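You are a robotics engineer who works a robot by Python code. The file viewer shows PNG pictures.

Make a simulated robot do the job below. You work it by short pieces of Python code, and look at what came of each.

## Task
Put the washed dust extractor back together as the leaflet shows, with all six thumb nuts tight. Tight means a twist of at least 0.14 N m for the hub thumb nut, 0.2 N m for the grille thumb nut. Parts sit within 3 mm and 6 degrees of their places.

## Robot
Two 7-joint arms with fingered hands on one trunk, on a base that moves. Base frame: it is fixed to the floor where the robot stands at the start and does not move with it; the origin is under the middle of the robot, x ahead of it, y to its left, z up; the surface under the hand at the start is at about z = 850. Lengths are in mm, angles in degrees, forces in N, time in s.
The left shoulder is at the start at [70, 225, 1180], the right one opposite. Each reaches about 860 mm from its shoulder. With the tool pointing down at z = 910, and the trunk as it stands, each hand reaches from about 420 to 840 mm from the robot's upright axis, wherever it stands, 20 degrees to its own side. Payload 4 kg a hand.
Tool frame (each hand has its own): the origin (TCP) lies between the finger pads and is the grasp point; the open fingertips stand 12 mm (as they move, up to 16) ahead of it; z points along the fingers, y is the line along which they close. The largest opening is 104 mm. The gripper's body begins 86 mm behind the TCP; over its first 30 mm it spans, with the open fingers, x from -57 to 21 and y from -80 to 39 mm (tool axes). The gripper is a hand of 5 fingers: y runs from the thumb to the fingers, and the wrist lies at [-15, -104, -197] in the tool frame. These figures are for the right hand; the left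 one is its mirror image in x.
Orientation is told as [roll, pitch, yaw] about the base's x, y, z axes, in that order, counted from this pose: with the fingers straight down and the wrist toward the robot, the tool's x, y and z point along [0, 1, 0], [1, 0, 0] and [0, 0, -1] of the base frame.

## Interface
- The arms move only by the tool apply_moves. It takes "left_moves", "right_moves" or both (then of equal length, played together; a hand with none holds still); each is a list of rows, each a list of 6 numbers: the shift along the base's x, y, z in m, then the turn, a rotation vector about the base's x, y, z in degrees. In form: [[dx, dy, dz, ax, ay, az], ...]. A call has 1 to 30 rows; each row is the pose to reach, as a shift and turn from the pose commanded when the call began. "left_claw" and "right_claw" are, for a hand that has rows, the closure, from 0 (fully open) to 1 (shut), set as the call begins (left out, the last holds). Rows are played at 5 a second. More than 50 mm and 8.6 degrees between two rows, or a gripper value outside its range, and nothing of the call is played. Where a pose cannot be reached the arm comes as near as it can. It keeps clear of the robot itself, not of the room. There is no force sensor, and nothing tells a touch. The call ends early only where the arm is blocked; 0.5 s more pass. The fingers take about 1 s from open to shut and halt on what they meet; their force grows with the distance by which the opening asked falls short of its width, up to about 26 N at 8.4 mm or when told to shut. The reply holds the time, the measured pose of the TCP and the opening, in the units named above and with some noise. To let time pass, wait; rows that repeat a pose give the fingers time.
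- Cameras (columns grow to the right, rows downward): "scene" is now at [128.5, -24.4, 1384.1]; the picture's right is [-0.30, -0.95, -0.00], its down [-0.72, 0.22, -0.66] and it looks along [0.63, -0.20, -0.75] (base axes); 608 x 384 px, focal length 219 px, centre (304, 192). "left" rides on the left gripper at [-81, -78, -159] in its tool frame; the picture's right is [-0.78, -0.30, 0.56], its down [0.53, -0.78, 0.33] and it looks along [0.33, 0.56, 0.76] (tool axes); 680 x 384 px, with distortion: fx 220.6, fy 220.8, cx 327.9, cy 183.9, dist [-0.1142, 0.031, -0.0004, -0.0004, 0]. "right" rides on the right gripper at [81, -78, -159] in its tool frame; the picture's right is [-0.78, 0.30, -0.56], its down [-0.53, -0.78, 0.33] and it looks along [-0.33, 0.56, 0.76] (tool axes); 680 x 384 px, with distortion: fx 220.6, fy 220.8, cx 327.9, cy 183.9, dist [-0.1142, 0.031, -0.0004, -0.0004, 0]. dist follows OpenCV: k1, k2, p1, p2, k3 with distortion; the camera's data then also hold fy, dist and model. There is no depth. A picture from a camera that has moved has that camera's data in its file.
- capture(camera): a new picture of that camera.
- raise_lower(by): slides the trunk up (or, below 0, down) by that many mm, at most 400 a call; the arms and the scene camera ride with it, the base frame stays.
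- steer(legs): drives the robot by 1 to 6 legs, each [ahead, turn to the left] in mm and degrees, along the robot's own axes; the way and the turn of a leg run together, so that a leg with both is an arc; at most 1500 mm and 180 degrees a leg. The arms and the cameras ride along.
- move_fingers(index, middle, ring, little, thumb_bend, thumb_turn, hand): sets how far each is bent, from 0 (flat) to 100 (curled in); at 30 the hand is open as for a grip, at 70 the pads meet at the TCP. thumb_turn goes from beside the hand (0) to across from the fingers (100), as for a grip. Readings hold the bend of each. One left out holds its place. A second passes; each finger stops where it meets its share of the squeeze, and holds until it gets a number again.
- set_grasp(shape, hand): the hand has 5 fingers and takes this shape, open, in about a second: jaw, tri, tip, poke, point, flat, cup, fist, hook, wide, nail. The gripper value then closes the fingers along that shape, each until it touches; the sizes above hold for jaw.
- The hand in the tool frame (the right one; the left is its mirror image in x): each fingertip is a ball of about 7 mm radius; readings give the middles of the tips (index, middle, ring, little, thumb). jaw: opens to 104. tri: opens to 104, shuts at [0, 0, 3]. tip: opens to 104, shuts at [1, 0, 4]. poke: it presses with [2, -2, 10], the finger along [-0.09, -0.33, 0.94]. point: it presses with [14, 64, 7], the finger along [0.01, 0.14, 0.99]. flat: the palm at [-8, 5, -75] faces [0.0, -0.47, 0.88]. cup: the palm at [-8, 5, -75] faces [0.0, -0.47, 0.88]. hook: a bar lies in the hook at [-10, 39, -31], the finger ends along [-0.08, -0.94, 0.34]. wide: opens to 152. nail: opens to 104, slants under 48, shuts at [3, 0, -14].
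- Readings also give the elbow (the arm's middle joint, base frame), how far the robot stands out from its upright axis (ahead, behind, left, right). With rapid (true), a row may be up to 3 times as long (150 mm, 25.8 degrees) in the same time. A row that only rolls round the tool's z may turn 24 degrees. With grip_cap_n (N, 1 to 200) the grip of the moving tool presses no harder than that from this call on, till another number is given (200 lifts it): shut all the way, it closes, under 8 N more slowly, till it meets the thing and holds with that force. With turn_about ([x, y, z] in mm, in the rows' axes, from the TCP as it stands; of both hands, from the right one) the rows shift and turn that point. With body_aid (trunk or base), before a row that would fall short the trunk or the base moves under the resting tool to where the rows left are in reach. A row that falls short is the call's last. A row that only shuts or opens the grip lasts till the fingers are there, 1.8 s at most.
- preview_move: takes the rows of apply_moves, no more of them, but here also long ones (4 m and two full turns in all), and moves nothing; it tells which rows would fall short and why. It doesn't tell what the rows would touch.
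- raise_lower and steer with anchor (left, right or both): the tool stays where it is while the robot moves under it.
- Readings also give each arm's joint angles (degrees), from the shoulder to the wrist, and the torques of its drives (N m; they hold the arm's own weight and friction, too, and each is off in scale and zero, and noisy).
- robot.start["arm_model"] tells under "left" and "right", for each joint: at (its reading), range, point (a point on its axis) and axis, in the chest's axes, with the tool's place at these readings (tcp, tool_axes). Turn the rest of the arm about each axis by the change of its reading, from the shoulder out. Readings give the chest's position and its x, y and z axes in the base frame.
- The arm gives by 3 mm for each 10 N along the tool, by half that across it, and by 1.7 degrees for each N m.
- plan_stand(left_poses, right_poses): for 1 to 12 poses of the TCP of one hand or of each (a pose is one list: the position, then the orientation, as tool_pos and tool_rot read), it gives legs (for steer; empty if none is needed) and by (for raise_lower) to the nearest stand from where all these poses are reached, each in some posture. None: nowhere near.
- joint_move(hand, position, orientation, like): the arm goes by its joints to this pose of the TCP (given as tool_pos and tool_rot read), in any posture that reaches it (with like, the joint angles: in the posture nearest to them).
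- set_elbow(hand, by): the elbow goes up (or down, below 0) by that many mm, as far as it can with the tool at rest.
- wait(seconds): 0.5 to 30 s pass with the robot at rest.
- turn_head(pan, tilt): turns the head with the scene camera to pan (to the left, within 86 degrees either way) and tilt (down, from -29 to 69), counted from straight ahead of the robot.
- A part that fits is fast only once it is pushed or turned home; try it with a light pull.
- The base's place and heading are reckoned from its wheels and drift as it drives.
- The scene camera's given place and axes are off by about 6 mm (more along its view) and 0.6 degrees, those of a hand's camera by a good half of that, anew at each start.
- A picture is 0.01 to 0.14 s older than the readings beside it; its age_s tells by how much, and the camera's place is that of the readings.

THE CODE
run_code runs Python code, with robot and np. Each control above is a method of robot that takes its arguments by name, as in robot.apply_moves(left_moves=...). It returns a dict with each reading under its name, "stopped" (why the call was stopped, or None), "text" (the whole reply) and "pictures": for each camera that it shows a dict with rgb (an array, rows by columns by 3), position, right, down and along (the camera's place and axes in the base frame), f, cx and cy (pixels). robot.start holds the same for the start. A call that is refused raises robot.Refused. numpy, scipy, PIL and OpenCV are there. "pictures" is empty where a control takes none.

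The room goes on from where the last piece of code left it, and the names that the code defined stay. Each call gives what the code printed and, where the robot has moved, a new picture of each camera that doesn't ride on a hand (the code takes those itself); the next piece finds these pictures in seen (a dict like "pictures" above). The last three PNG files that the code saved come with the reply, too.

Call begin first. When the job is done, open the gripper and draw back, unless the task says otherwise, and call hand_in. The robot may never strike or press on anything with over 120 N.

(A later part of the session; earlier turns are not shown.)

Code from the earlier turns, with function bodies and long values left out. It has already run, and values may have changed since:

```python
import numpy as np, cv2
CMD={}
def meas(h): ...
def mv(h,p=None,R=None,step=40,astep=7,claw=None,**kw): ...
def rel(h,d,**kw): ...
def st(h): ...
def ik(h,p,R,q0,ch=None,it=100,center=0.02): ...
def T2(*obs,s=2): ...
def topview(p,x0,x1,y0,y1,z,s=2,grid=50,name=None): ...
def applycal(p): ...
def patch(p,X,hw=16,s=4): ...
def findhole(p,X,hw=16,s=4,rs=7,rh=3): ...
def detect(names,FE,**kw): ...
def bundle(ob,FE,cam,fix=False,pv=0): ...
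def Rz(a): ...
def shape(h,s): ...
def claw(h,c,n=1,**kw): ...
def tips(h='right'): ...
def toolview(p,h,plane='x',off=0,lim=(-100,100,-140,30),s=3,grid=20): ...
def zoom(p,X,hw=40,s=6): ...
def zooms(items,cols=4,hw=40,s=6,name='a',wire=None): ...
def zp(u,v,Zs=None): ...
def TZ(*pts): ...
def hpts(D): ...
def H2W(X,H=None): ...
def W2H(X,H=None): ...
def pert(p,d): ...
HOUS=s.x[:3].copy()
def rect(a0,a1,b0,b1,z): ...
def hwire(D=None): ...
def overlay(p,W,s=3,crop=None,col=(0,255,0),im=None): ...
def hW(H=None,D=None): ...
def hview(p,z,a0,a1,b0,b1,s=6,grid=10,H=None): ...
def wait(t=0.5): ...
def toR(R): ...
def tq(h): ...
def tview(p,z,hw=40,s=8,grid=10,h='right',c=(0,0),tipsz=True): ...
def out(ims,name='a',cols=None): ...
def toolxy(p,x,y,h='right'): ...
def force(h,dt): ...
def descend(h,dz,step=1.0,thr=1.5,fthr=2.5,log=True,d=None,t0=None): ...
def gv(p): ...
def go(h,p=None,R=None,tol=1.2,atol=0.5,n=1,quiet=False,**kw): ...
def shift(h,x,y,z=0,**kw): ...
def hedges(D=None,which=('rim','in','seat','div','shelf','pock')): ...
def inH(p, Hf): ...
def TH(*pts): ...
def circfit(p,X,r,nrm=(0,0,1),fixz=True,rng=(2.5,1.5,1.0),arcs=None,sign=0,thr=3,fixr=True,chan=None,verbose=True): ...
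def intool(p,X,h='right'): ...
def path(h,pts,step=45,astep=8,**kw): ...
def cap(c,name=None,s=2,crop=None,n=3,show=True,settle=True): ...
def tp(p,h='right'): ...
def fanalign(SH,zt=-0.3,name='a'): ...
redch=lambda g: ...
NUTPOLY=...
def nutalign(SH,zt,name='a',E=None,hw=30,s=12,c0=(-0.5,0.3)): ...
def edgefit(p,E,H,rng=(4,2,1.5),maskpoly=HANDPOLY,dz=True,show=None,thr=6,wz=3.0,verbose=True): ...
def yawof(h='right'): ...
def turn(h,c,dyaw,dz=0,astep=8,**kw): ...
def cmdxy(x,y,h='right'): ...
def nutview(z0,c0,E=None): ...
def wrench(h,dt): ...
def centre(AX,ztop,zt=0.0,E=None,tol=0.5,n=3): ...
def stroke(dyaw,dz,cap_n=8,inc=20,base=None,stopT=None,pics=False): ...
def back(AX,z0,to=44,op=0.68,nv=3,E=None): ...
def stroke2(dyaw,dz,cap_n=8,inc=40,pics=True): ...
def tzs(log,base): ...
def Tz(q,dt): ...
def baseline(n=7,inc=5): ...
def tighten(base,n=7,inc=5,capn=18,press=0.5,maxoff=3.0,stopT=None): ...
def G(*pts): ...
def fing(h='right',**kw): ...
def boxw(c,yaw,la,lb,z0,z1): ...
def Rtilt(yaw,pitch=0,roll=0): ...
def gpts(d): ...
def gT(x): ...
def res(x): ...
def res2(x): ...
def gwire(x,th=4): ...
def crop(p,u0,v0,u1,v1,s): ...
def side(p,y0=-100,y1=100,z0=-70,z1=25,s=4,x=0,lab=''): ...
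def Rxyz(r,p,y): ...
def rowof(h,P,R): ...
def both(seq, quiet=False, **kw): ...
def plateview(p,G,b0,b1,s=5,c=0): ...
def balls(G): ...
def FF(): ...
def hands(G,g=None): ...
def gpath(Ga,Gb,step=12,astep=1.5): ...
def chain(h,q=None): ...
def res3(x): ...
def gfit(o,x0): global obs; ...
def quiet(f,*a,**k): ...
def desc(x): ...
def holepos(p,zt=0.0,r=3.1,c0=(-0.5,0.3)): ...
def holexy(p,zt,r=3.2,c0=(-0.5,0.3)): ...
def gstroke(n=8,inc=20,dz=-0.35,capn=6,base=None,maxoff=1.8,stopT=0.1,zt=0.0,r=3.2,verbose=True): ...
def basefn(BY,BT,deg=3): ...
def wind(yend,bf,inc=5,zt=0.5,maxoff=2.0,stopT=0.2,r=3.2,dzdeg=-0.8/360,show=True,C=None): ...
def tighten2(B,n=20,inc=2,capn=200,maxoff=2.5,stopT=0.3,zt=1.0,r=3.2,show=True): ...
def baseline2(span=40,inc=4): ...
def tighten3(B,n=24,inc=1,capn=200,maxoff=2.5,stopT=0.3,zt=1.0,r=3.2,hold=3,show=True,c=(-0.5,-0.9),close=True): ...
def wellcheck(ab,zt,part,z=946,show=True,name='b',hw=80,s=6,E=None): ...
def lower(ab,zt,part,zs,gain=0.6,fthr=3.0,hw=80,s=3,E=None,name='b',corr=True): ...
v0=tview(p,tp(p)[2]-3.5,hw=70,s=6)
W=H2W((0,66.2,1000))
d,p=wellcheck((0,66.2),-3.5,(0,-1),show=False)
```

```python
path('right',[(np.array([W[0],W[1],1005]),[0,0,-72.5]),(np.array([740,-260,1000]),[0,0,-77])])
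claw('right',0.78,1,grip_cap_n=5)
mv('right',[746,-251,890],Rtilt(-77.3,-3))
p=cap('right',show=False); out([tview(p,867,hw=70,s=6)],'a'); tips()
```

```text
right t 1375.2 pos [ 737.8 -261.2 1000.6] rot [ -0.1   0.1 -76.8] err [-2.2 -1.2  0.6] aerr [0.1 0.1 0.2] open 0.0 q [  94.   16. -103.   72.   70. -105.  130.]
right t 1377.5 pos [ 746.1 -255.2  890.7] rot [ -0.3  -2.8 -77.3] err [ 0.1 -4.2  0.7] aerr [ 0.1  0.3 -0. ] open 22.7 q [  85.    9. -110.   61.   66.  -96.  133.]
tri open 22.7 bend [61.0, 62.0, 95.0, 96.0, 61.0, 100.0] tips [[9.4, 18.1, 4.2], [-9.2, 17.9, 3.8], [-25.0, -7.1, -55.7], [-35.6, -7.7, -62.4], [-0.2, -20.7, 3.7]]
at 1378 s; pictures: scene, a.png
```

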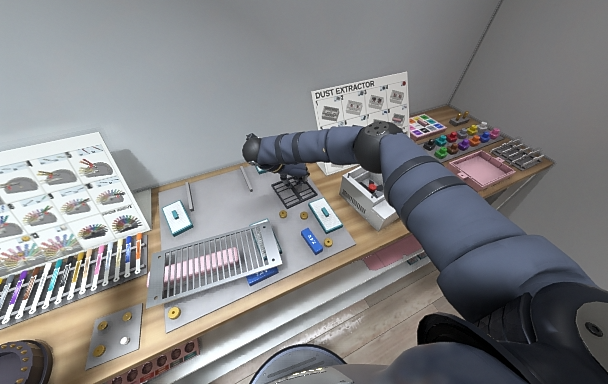

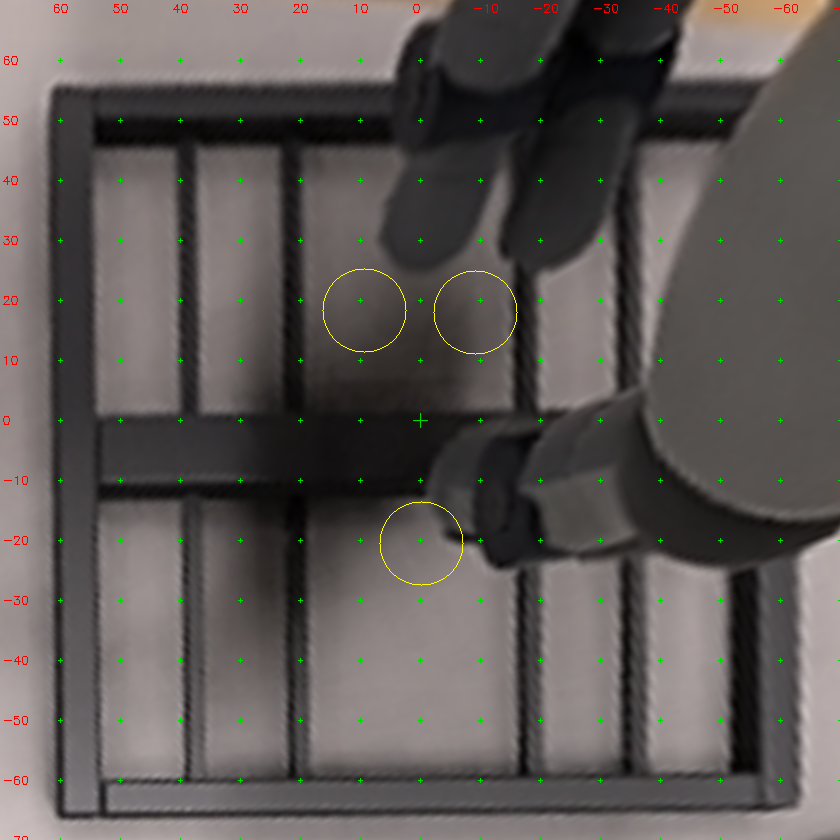

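```python
turn('right',cmdxy(0,0),0.7)
shift('right',-0.7,-4.2,-14)
p=cap('right',show=False); v0=tview(p,867,hw=70,s=6)
descend('right',9,step=0.7,thr=4,fthr=1.8)
rel('right',[0,0,0.6])
claw('right',1.0,4,grip_cap_n=5)
tips()
rel('right',[0,0,16],step=4)
p=cap('right',show=False,n=1)
out([v0,tview(p,tp(p)[2]-3.5,hw=70,s=6)],'b'); tips()
```

```text
right t 1379.3 pos [ 742.7 -249.4  877.8] rot [ -0.2  -3.  -76.7] err [-1.6 -2.3  1.8] aerr [-0.   0.2 -0.1] open 22.7 q [  83.    8. -110.   60.   65.  -95.  133.]
p [ 742.8 -249.6  877.9] e [ 0.1 -0.1  0.7] F [-0.4 -0.3  1.1] op 22.7
p [ 744.1 -248.7  875.7] e [ 1.4  0.8 -0.8] F [-0.3 -0.3  1. ] op 22.7
p [ 744.2 -248.6  875.8] e [1.5 0.9 0. ] F [-0.2 -0.3  0.7] op 22.7
p [ 744.5 -249.3  873.8] e [ 1.8  0.2 -1.3] F [-0.1  0.1 -0.1] op 22.7
p [ 745.8 -249.2  872.9] e [ 3.1  0.3 -1.5] F [-0.2  0.2 -0.1] op 22.7
p [ 745.9 -249.2  872.9] e [ 3.2  0.3 -0.8] F [ 0.3  0.1 -0.9] op 22.7
p [ 743.8 -247.7  872.1] e [ 1.1  1.8 -0.9] F [-0.1  0.1 -0. ] op 22.7
p [ 744.8 -248.1  870.9] e [ 2.1  1.4 -1.4] F [0.5 0.9 2.5] op 22.6
contact at [ 744.8 -248.1  870.9] F [0.5 0.9 2.5] e [ 2.1  1.4 -1.4]
right t 1384.0 pos [ 743.3 -247.9  871.9] rot [ -0.2  -2.7 -76.7] err [-1.  -0.8  0.9] aerr [ 0.2  0.3 -0.1] open 22.6 q [  83.    8. -110.   60.   64.  -95.  133.]
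tri open 4.7 bend [67.0, 68.0, 99.0, 100.0, 68.0, 100.0] tips [[8.5, 10.3, 5.5], [-9.0, 10.1, 5.0], [-25.1, -7.4, -62.8], [-36.1, -7.6, -67.0], [0.2, -11.9, 3.1]]
right t 1386.9 pos [ 743.6 -249.1  888.2] rot [ -0.1  -2.9 -76.7] err [-0.7 -2.   1.2] aerr [ 0.1  0.1 -0.1] open 0.1 q [  84.    9. -109.   62.   65.  -96.  133.]
tri open 0.1 bend [70.0, 71.0, 98.0, 100.0, 70.0, 100.0] tips [[9.0, 3.2, 4.4], [-8.6, 4.0, 2.8], [-24.7, -7.2, -59.9], [-36.2, -6.5, -67.0], [-0.7, -4.4, 2.9]]
at 1387 s; pictures: scene, b.png
```

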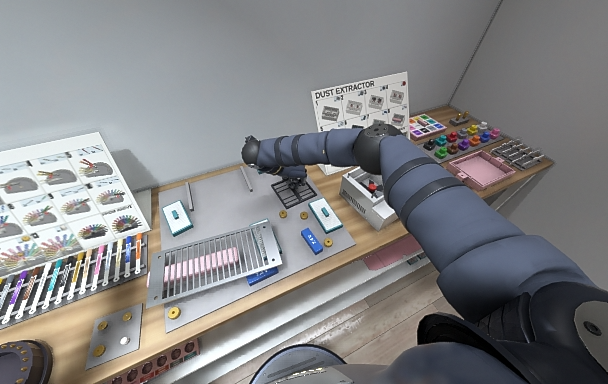

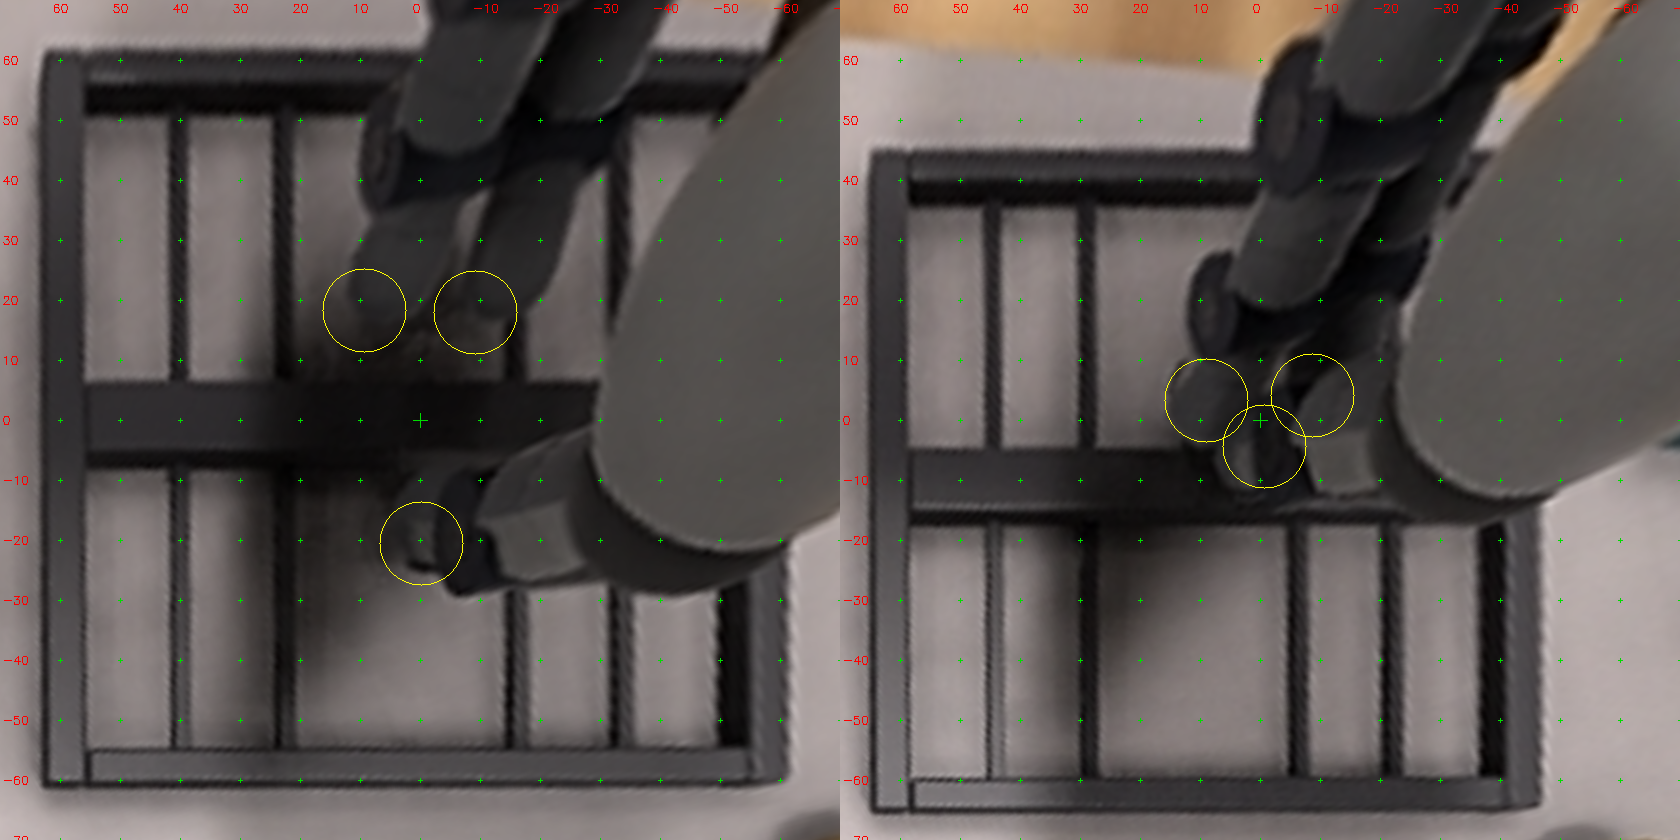

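```python
rel('right',[0,0,15])
shape('right','nail')
claw('right',0.78,3,grip_cap_n=5); tips()
P=CMD['right'][0]
mv('right',[P[0],P[1],872],Rtilt(-76.6,0),step=12)
p=cap('right',show=False); out([tview(p,866,hw=70,s=6)],'a'); tips()
```

```text
right t 1388.1 pos [ 743.2 -250.2  904.2] rot [ -0.1  -2.9 -76.7] err [-1.1 -3.1  2.2] aerr [ 0.1  0.1 -0.1] open 0.1 q [  86.   10. -108.   63.   65.  -98.  133.]
nail open 23.3 bend [72.0, 93.0, 95.0, 96.0, 50.0, 100.0] tips [[1.6, 17.6, -14.0], [-9.6, -3.2, -47.4], [-25.3, -7.2, -54.4], [-35.3, -9.0, -59.8], [1.8, -18.3, -14.1]]
right t 1393.0 pos [ 743.1 -249.1  874.8] rot [  0.1  -0.1 -76.8] err [-1.2 -2.   2.8] aerr [-0.1 -0.1 -0.2] open 23.2 q [  82.   10. -108.   61.   64.  -94.  132.]
nail open 23.2 bend [72.0, 93.0, 95.0, 96.0, 50.0, 100.0] tips [[3.3, 18.0, -14.6], [-9.6, -3.2, -47.4], [-25.3, -7.2, -54.4], [-35.3, -9.0, -59.8], [1.8, -18.3, -14.1]]
at 1394 s; pictures: scene, a.png
```

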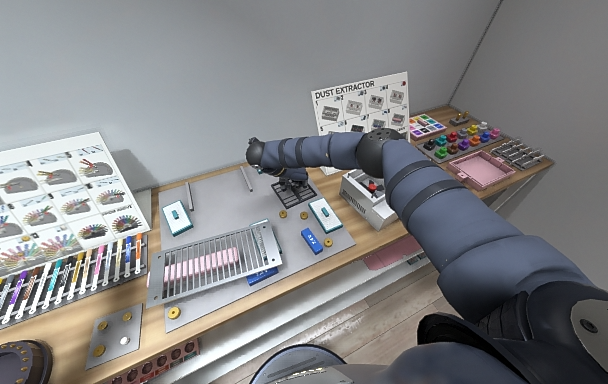

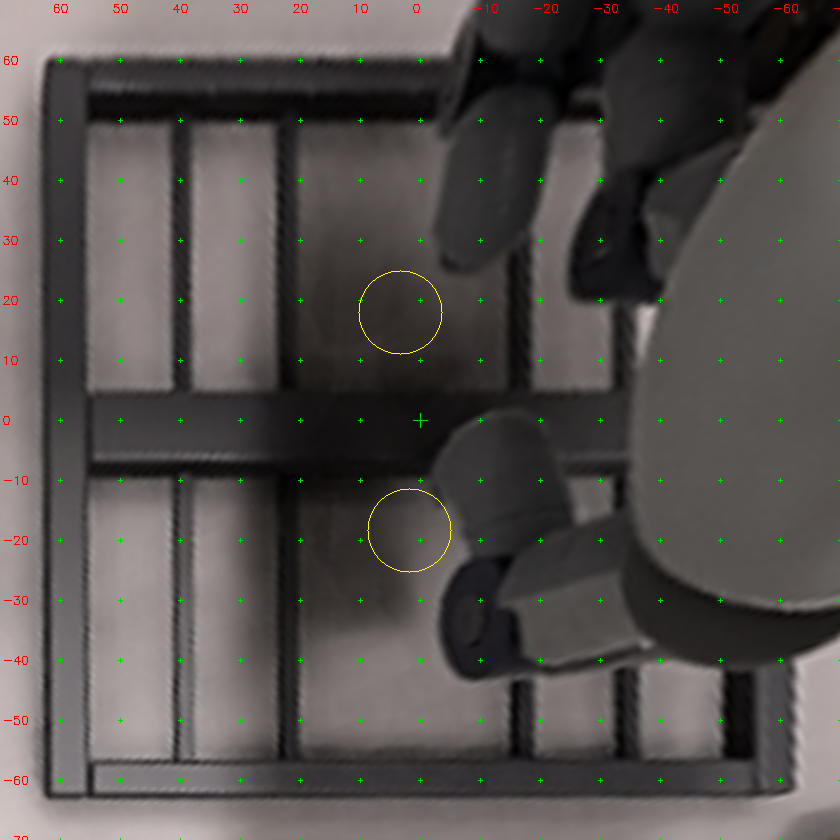

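```python
shift('right',-3.2,-0.8,-11)
p=cap('right',show=False); v0=tview(p,866,hw=70,s=6)
descend('right',11,step=0.8,thr=4,fthr=2.2)
claw('right',1.0,3,grip_cap_n=5)
tips()
rel('right',[0,0,24],step=8)
p=cap('right',show=False,n=1)
out([v0,tview(p,tp(p)[2]+10,hw=70,s=6)],'b'); tips()
```

```text
right t 1394.2 pos [ 741.1 -249.1  863.4] rot [  0.1  -0.1 -76.8] err [ 0.1 -2.1  2.4] aerr [-0.1 -0.1 -0.2] open 23.2 q [  81.   10. -108.   61.   63.  -94.  133.]
p [ 741.2 -247.9  860.5] e [ 0.3  1.  -2. ] F [ 0.3 -0.1 -0.7] op 23.2
p [ 740.2 -248.   860.7] e [-0.7  0.9 -1. ] F [-0.4 -0.   0.7] op 23.2
p [ 740.2 -248.1  860.7] e [-0.7  0.8 -0.2] F [-0.1 -0.   0.3] op 23.2
p [ 740.3 -248.6  859.3] e [-0.6  0.3 -0.8] F [-0.2  0.   0.4] op 23.2
p [ 741.8 -249.5  859. ] e [ 0.9 -0.6 -0.3] F [-0.2  0.5  0. ] op 23.2
p [ 740.5 -248.8  856.5] e [-0.4  0.1 -2. ] F [ 0.1  0.2 -0.4] op 23.2
p [ 740.5 -248.8  856.8] e [-0.4  0.1 -0.9] F [ 0.1  0.1 -0.4] op 23.2
p [ 741.  -249.2  856.9] e [ 0.1 -0.3 -0. ] F [-0.5  0.1  0.7] op 23.2
p [ 741.7 -250.4  854.9] e [ 0.8 -1.5 -1.2] F [-0.4  0.   0.8] op 23.2
p [ 741.6 -249.7  854.3] e [ 0.7 -0.8 -1. ] F [-0.3 -0.1  0.6] op 23.2
p [ 742.3 -249.3  852.4] e [ 1.4 -0.4 -2.1] F [-0.2 -0.   0.3] op 23.2
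p [ 741.7 -250.9  851.9] e [ 0.8 -2.  -1.8] F [-0.1  0.4  0.3] op 23.2
p [ 740.3 -247.5  851.5] e [-0.6  1.4 -1.4] F [ 0.4  0.4 -0.1] op 23.2
p [ 740.3 -247.6  851.4] e [-0.6  1.3 -0.7] F [ 0.2  0.3 -0.1] op 23.2
nail open 8.8 bend [74.0, 99.0, 100.0, 100.0, 50.0, 100.0] tips [[3.1, 10.3, -14.8], [-9.4, -2.3, -55.7], [-24.7, -6.0, -63.0], [-35.9, -6.2, -68.1], [2.5, -13.9, -15.2]]
right t 1404.6 pos [ 739.4 -249.8  874.8] rot [  0.    0.  -76.7] err [-1.6 -2.8  1. ] aerr [ 0.   0.  -0.1] open 8.3 q [  83.   11. -108.   63.   65.  -94.  133.]
nail open 8.3 bend [74.0, 100.0, 100.0, 100.0, 50.0, 100.0] tips [[3.1, 10.3, -14.8], [-9.5, -3.1, -57.1], [-24.9, -5.8, -63.8], [-36.4, -6.3, -69.0], [2.5, -13.9, -15.2]]
at 1405 s; pictures: scene, b.png
```

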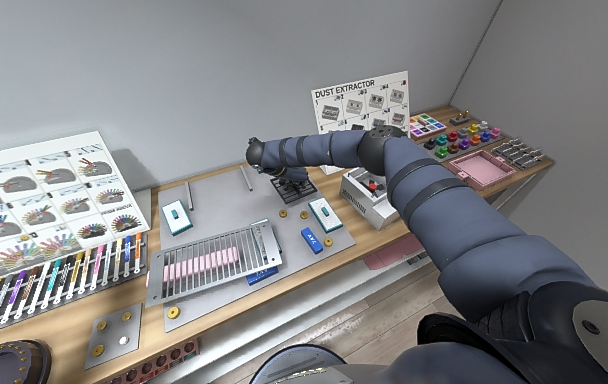

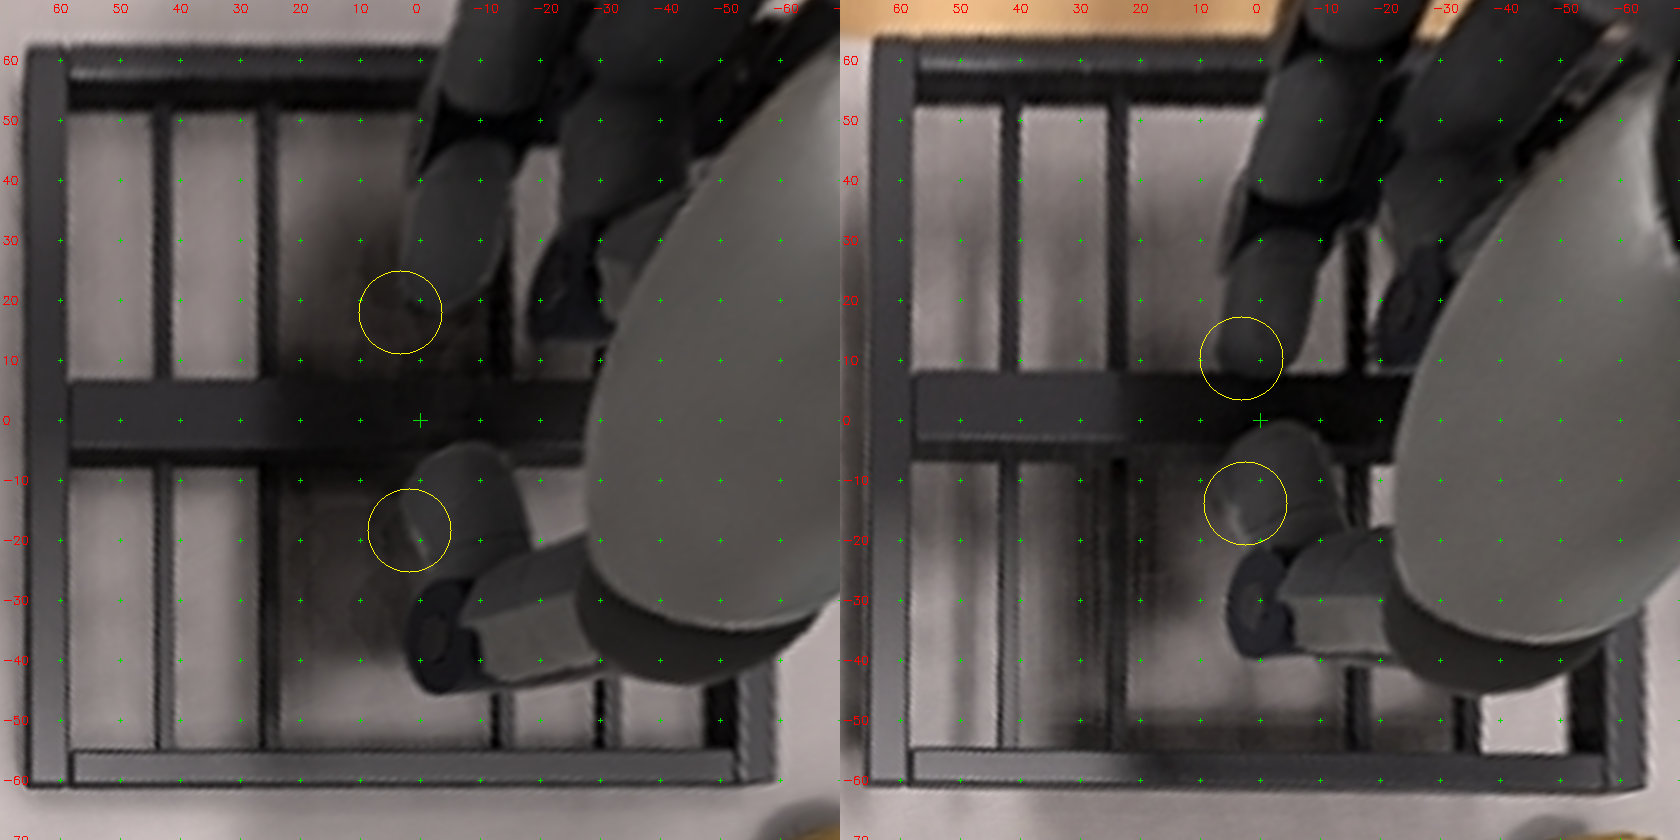

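```python
W=H2W((0,66.2,1000))
path('right',[(np.array([735,-270,985]),[0,0,-76]),(np.array([W[0]-3,W[1]-1,985]),[0,0,-72.3]),(np.array([W[0]-3,W[1]-1,944]),[0,0,-72.3])],step=25)
d,p=wellcheck((0,66.2),15.5,(3,-1),show=True); tips()
```

```text
right t 1409.0 pos [ 643.8 -500.7  945.1] rot [  0.    0.2 -72.6] err [ 2.4 -3.3  1.1] aerr [ 0.2  0.1 -0.3] open 8.3 q [  95.   58. -112.  103.   56.  -91.  122.]
fit [ 664.7 -560.5   17.7    1.8] target in tool [ 1.4 -2.3  0.9] d [-1.6 -1.3] tcp z 945.1 yaw rel -90.16
nail open 8.3 bend [74.0, 100.0, 100.0, 100.0, 50.0, 100.0] tips [[3.1, 10.3, -14.8], [-9.5, -3.1, -57.1], [-24.9, -5.8, -63.8], [-36.4, -6.3, -69.0], [2.5, -13.9, -15.2]]
at 1409 s; pictures: scene, b.png
```

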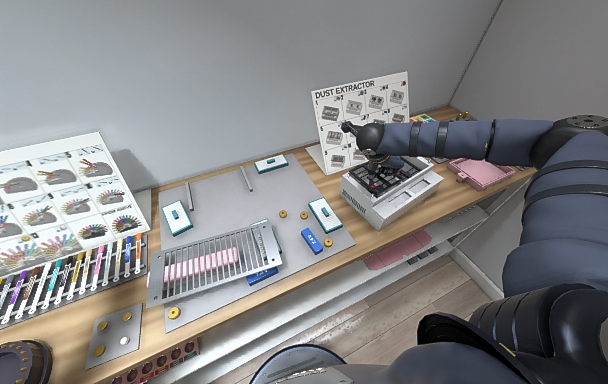

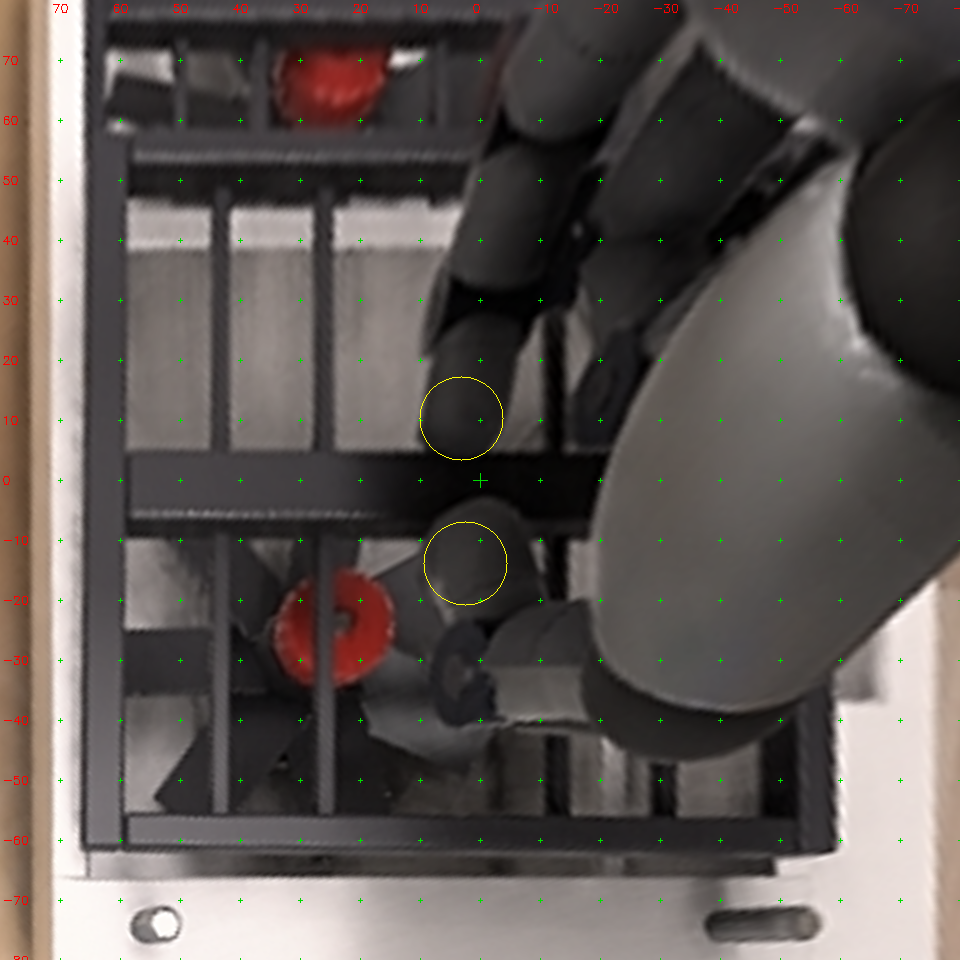

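```python
turn('right',cmdxy(3,-1.5),0.5)
shift('right',-2.0,-0.5,-3)
d,p=wellcheck((0,66.2),15.5,(3.3,-1.8),show=False)
shift('right',0.7*d[0],0.7*d[1],0)
p=lower((0,66.2),15.5,(3.3,-1.8),[-3,-4,-5,-6,-6,-6,-4,-2.5],fthr=2.5)
```

```text
right t 1410.6 pos [ 639.7 -500.1  942. ] rot [  0.    0.2 -72. ] err [ 0.3 -2.5  1. ] aerr [ 0.2  0.1 -0.2] open 8.3 q [  95.   58. -112.  104.   56.  -91.  122.]
fit [ 663.7 -560.4   17.5    1.4] target in tool [ 4.7 -1.4  4.4] d [1.4 0.4] tcp z 941.6 yaw rel -89.66
right t 1411.4 pos [ 639.9 -500.2  942.1] rot [  0.    0.2 -72.1] err [-0.5 -2.6  1.1] aerr [ 0.2  0.1 -0.3] open 8.3 q [  95.   58. -112.  104.   56.  -91.  122.]
F [ 0.5  0.2 -1. ] cmd 938.0 op 8.3 fit [ 663.9 -559.7   17.6    1.3] target in tool [ 4.  -1.8  7.5] d [ 0.7 -0. ] tcp z 938.5 yaw rel -89.65
F [-0.2  0.1  1. ] cmd 934.0 op 8.3 fit [ 663.9 -560.6   17.6    1.3] target in tool [ 3.9 -1.5 11.8] d [0.6 0.3] tcp z 934.2 yaw rel -89.2
F [-0.1  0.2  0.6] cmd 929.0 op 8.3 fit [ 663.5 -559.6   17.6    0.7] target in tool [ 3.5 -1.5 17.8] d [0.2 0.3] tcp z 928.2 yaw rel -89.2
F [-0.4  0.2  1.1] cmd 923.0 op 8.2 fit [ 664.2 -560.4   17.7    1.9] target in tool [ 3.2 -1.6 22. ] d [-0.1  0.2] tcp z 924.0 yaw rel -89.19
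F [-0.4  1.5  0.6] cmd 917.0 op 8.3 fit [ 663.7 -559.9   17.7    2.4] target in tool [ 3.8 -1.5 27.5] d [0.5 0.3] tcp z 918.5 yaw rel -89.15
F [-0.6  0.9  0.8] cmd 911.0 op 8.3 fit [ 664.4 -559.3   17.7    1.8] target in tool [ 3.1 -1.5 33.5] d [-0.2  0.3] tcp z 912.5 yaw rel -89.18
F [-0.5  0.5  0.8] cmd 907.0 op 8.4 fit [ 663.6 -560.3   17.6    1.3] target in tool [ 2.8 -1.4 38.4] d [-0.5  0.4] tcp z 907.6 yaw rel -89.17
F [-0.3  2.7  1.4] cmd 904.5 op 8.4 fit [ 664.2 -560.7   17.7    1.7] target in tool [ 3.5 -1.7 40.5] d [0.2 0.1] tcp z 905.5 yaw rel -89.13
at 1421 s; pictures: scene, b.png
```

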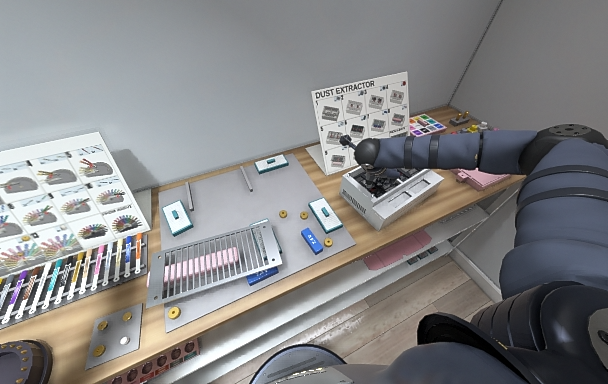

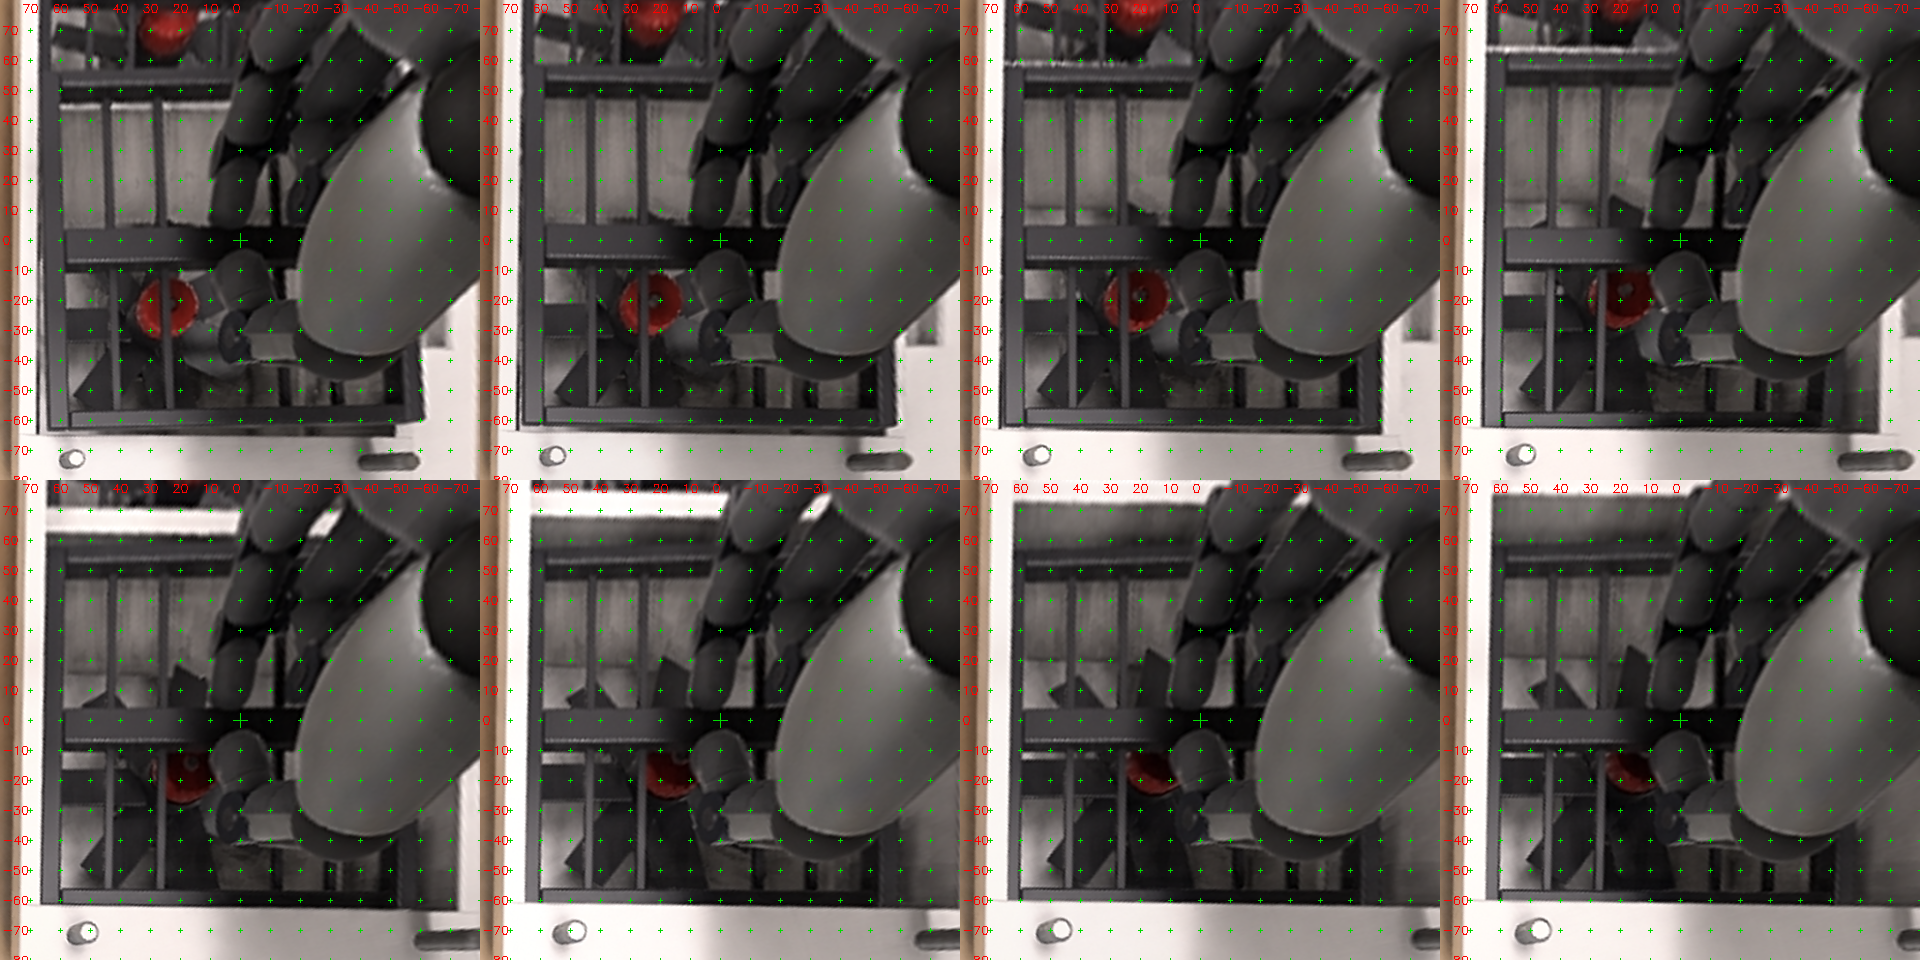

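```python
descend('right',3.5,step=1.0,thr=4,fthr=1.8)
claw('right',0.8,2)
rel('right',[0,0,20],step=6); rel('right',[0,0,70])
W=H2W((20,-20,1000))
mv('right',[W[0],W[1],1000],Rtilt(0))
p=cap('right',show=False); Hf=edgefit(p,hedges(),HOUS,maskpoly=NUTPOLY)
out([hview(p,916.4,-75,75,-10,140,s=5,H=Hf)],'b')
```

```text
p [ 640.6 -498.6  904.5] e [-0.2  1.3  0.3] F [-0.7  0.3  1.1] op 8.3
p [ 641.1 -500.5  905.1] e [ 0.3 -0.6  1.9] F [-2.   0.9  1.6] op 8.3
p [ 642.4 -499.5  903.1] e [1.6 0.4 0.9] F [-1.9  1.   1.3] op 8.3
p [ 641.1 -499.3  901.1] e [ 0.3  0.6 -0.1] F [ 0.3 -1.3 -0.4] op 8.3
right t 1425.3 pos [ 641.2 -501.1  919.9] rot [ -0.1   0.2 -71.4] err [-0.2 -2.8 -0.6] aerr [0.2 0.2 0.4] open 20.0 q [  92.   58. -112.  102.   54.  -89.  122.]
right t 1426.2 pos [ 640.4 -498.7  992.7] rot [ -0.1   0.2 -71.4] err [-1.  -0.4  2.2] aerr [0.2 0.2 0.4] open 20.0 q [ 101.   60. -111.  106.   60.  -95.  118.]
right t 1428.8 pos [ 691.3 -574.5 1000.2] rot [-0.3  0.1  0.2] err [ 1.8 -1.9  0.2] aerr [-0.3  0.1  0.2] open 20.0 q [ 100.   76. -107.   90.   81.  -47.   18.]
fit [666.01, -559.63, 17.63, 0.54] n 659 inl 487 med 0.26
at 1429 s; pictures: scene, b.png
```

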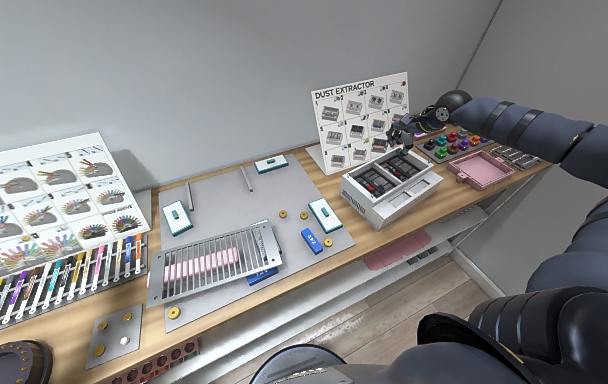

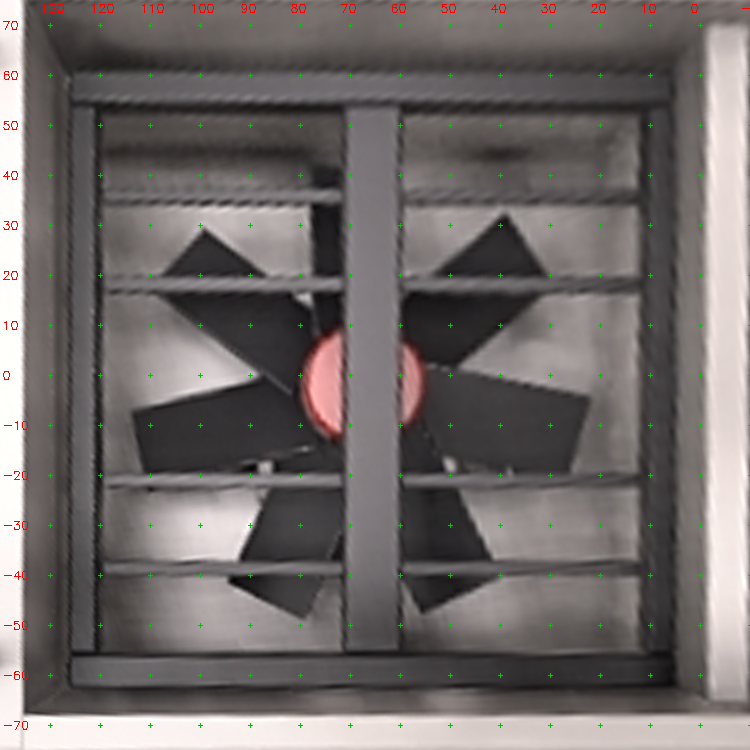

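```python
mv('right',[640,-440,1020],Rtilt(-30))
shape('right','tri'); claw('right',0.72,1,grip_cap_n=6)
mv('right',[640,-380,960],Rtilt(0))
p1=cap('right',show=False)
mv('right',[608,-320,960],Rtilt(-75))
mv('right',[608,-320,925],Rtilt(-75))
p2=cap('right','a',s=2)
out([topview(p1,530,690,-380,-260,874,s=6,grid=10),topview(p2,530,690,-380,-260,874,s=6,grid=10)],'b')
```

```text
right t 1431.1 pos [ 638.9 -441.8 1021.4] rot [ -0.2   0.  -30.1] err [-1.1 -1.8  1.4] aerr [-0.2  0.1 -0.1] open 20.0 q [ 108.   66. -113.  118.   56.  -77.   87.]
right t 1435.5 pos [ 640.3 -382.3  960.9] rot [0.1 0.4 0.1] err [ 0.3 -2.3  0.9] aerr [0.1 0.4 0.1] open 31.2 q [ 100.   65. -115.  118.   51.  -55.   67.]
right t 1438.8 pos [ 607.4 -321.4  961.7] rot [  0.    0.1 -74.8] err [-0.6 -1.4  1.7] aerr [0.1 0.  0.2] open 31.2 q [  88.   37. -100.  110.   65. -111.  146.]
right t 1439.4 pos [ 606.7 -322.5  925.6] rot [ -0.1   0.1 -74.7] err [-1.3 -2.5  0.6] aerr [0.1 0.1 0.3] open 31.2 q [  84.   37. -102.  108.   61. -108.  147.]
at 1440 s; pictures: scene, a.png, b.png
```

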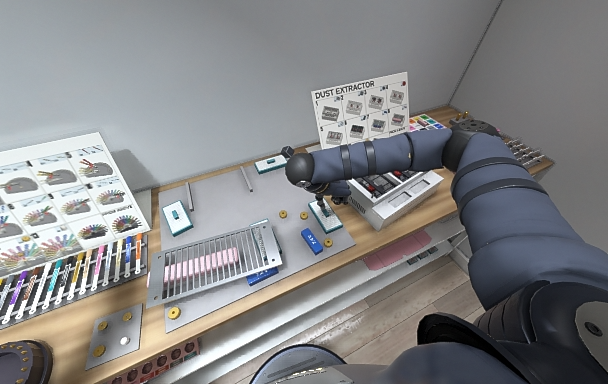

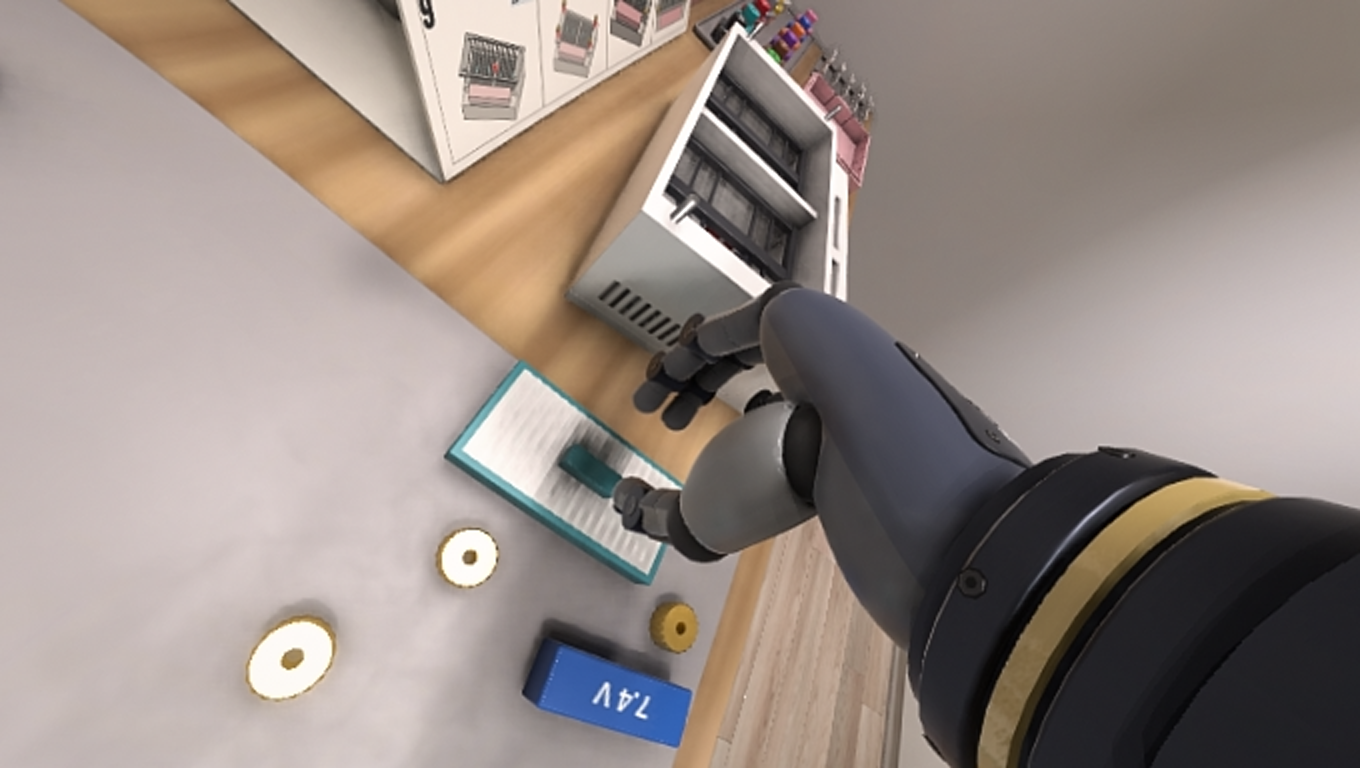

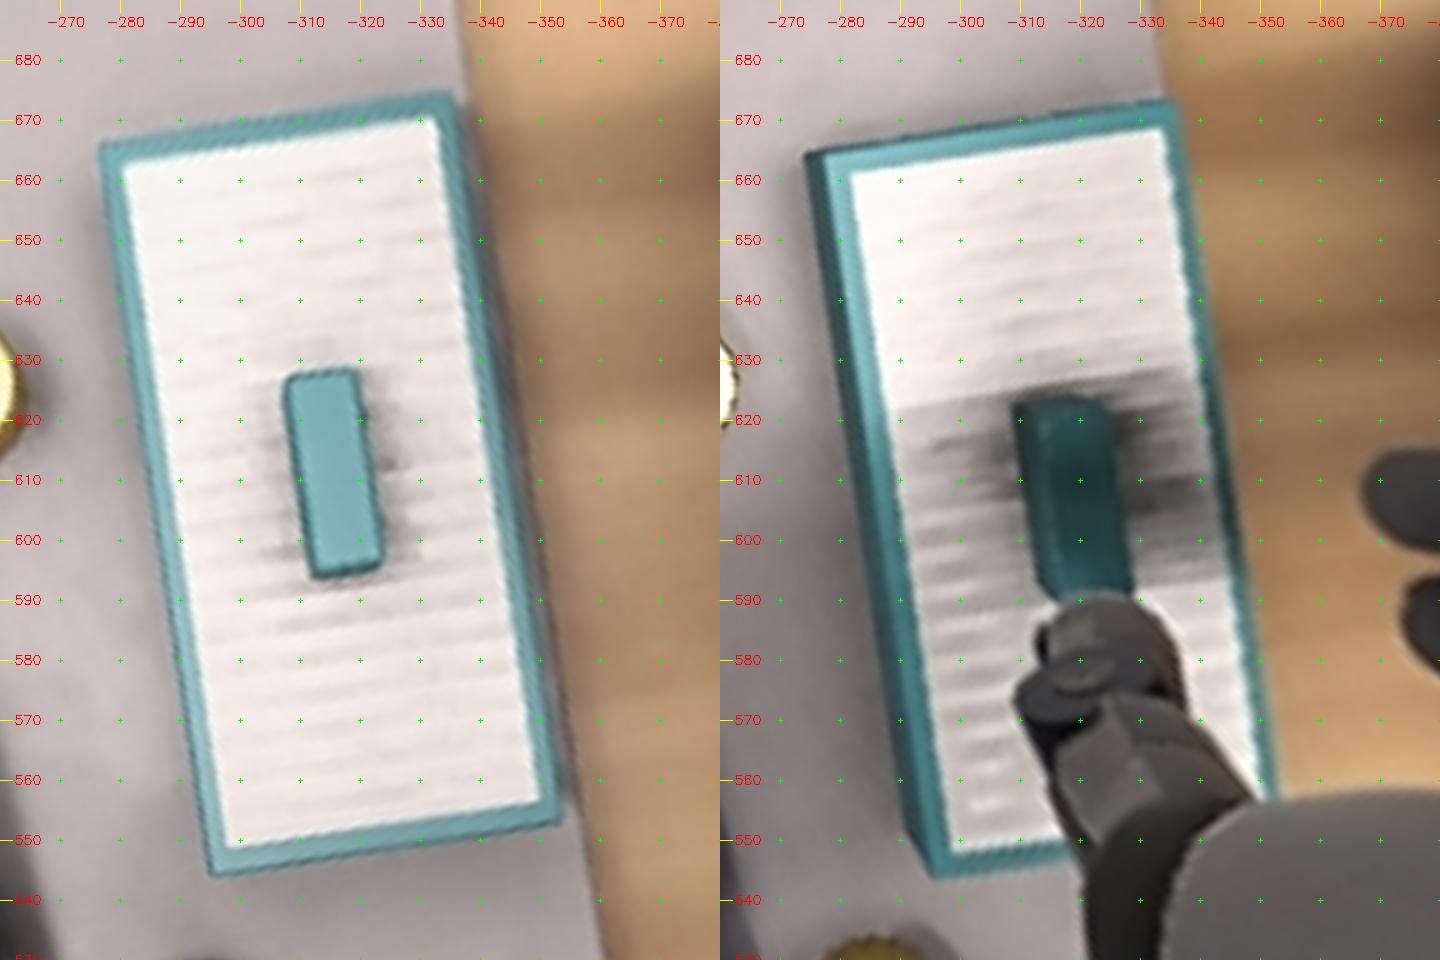

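```python
go('right',[609,-315.3,900],Rtilt(-81.4))
p=cap('right',show=False); out([tview(p,874.5,hw=70,s=6)],'a')
```

```text
right t 1441.6 pos [ 609.5 -315.4  900. ] rot [ -0.1   0.2 -81.4] err [ 0.5 -0.1  0. ] aerr [0.2 0.1 0. ] open 31.2 q [  84.   33. -105.  103.   64. -106.  153.]
at 1442 s; pictures: scene, a.png
```

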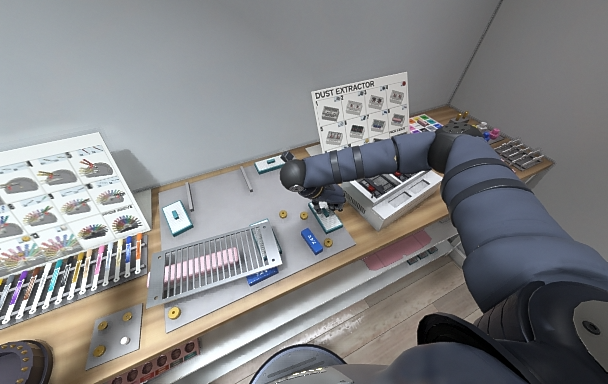

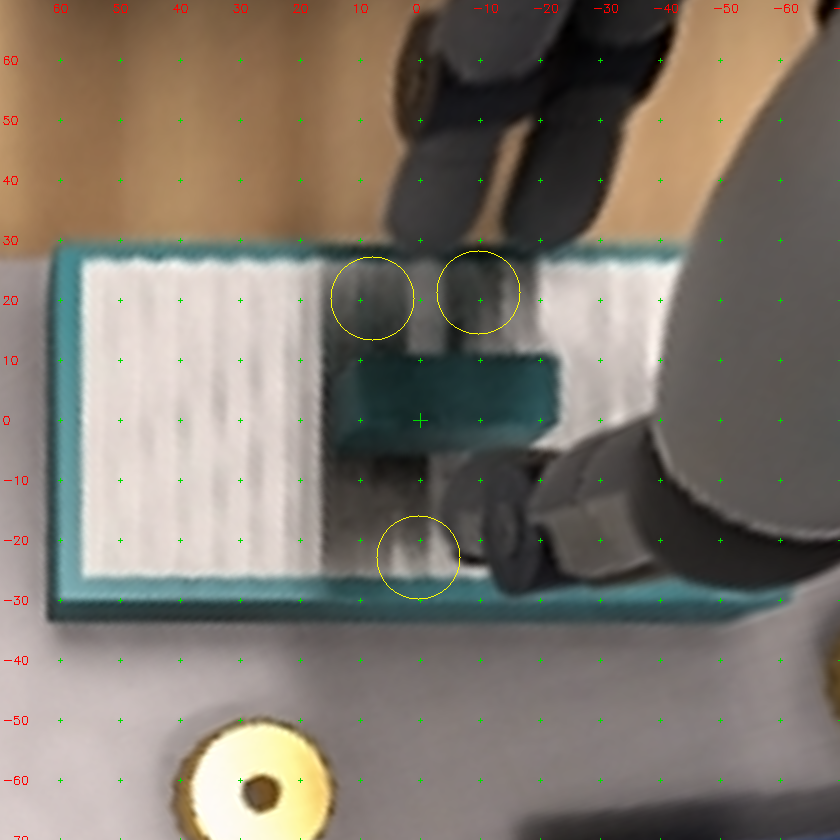

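```python
shift('right',-0.6,0.5,-9)
descend('right',8,step=1.0,thr=4,fthr=2.0)
rel('right',[0,0,0.8])
claw('right',1.0,4,grip_cap_n=6)
tips(); zg=meas('right')[0][2]
rel('right',[0,0,20],step=5)
p=cap('right',show=False,n=1)
out([tview(p,tp(p)[2]+874.5-zg,hw=70,s=6)],'b'); tips(); print(874.5-zg)
```

```text
right t 1442.8 pos [ 608.5 -316.4  890.1] rot [ -0.1   0.2 -81.2] err [ 0.  -0.5 -0.9] aerr [0.2 0.1 0.2] open 31.2 q [  83.   33. -106.  102.   63. -106.  153.]
p [ 608.4 -316.3  890.1] e [-0.1  0.1  1. ] F [-0.1 -0.2  0. ] op 31.2
p [ 608.2 -315.3  889.1] e [-0.3  1.1  1. ] F [ 0.   0.2 -0.1] op 31.2
p [ 608.6 -315.9  888.3] e [0.1 0.5 1.2] F [ 0.   0.5 -0.7] op 31.2
p [ 608.5 -315.7  886.6] e [0.  0.7 0.5] F [-0.1  0.4 -0.1] op 31.2
p [ 609.9 -315.9  885.6] e [1.4 0.5 0.5] F [-0.4 -0.1  1.2] op 31.3
p [ 608.3 -315.9  886.4] e [-0.2  0.5  2.3] F [ 0.6 -0.9  1.8] op 27.6
p [ 608.7 -315.6  886.9] e [0.2 0.8 3.8] F [-0.2  0.4  5.8] op 29.7
contact at [ 608.7 -315.6  886.9] F [-0.2  0.4  5.8] e [0.2 0.8 3.8]
right t 1447.4 pos [ 608.9 -315.7  885.5] rot [  0.    0.  -81.2] err [0.4 0.2 0.7] aerr [0.  0.  0.2] open 28.6 q [  83.   32. -107.  102.   64. -105.  154.]
tri open 7.6 bend [66.0, 67.0, 96.0, 97.0, 67.0, 100.0] tips [[9.0, 12.6, 3.2], [-8.5, 10.6, 3.9], [-25.0, -8.0, -57.2], [-35.5, -8.1, -63.8], [-0.7, -11.7, 3.4]]
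right t 1449.9 pos [ 608.3 -315.7  903.3] rot [ -0.2   0.2 -81.3] err [-0.2  0.2 -1.5] aerr [0.2 0.2 0.1] open 6.5 q [  85.   33. -106.  104.   65. -106.  153.]
tri open 6.5 bend [67.0, 67.0, 100.0, 100.0, 68.0, 100.0] tips [[9.0, 10.8, 4.6], [-8.5, 10.6, 3.9], [-25.0, -5.3, -65.5], [-38.0, -6.3, -69.3], [-0.7, -11.7, 3.4]]
-12.799999999999955
at 1450 s; pictures: scene, b.png
```

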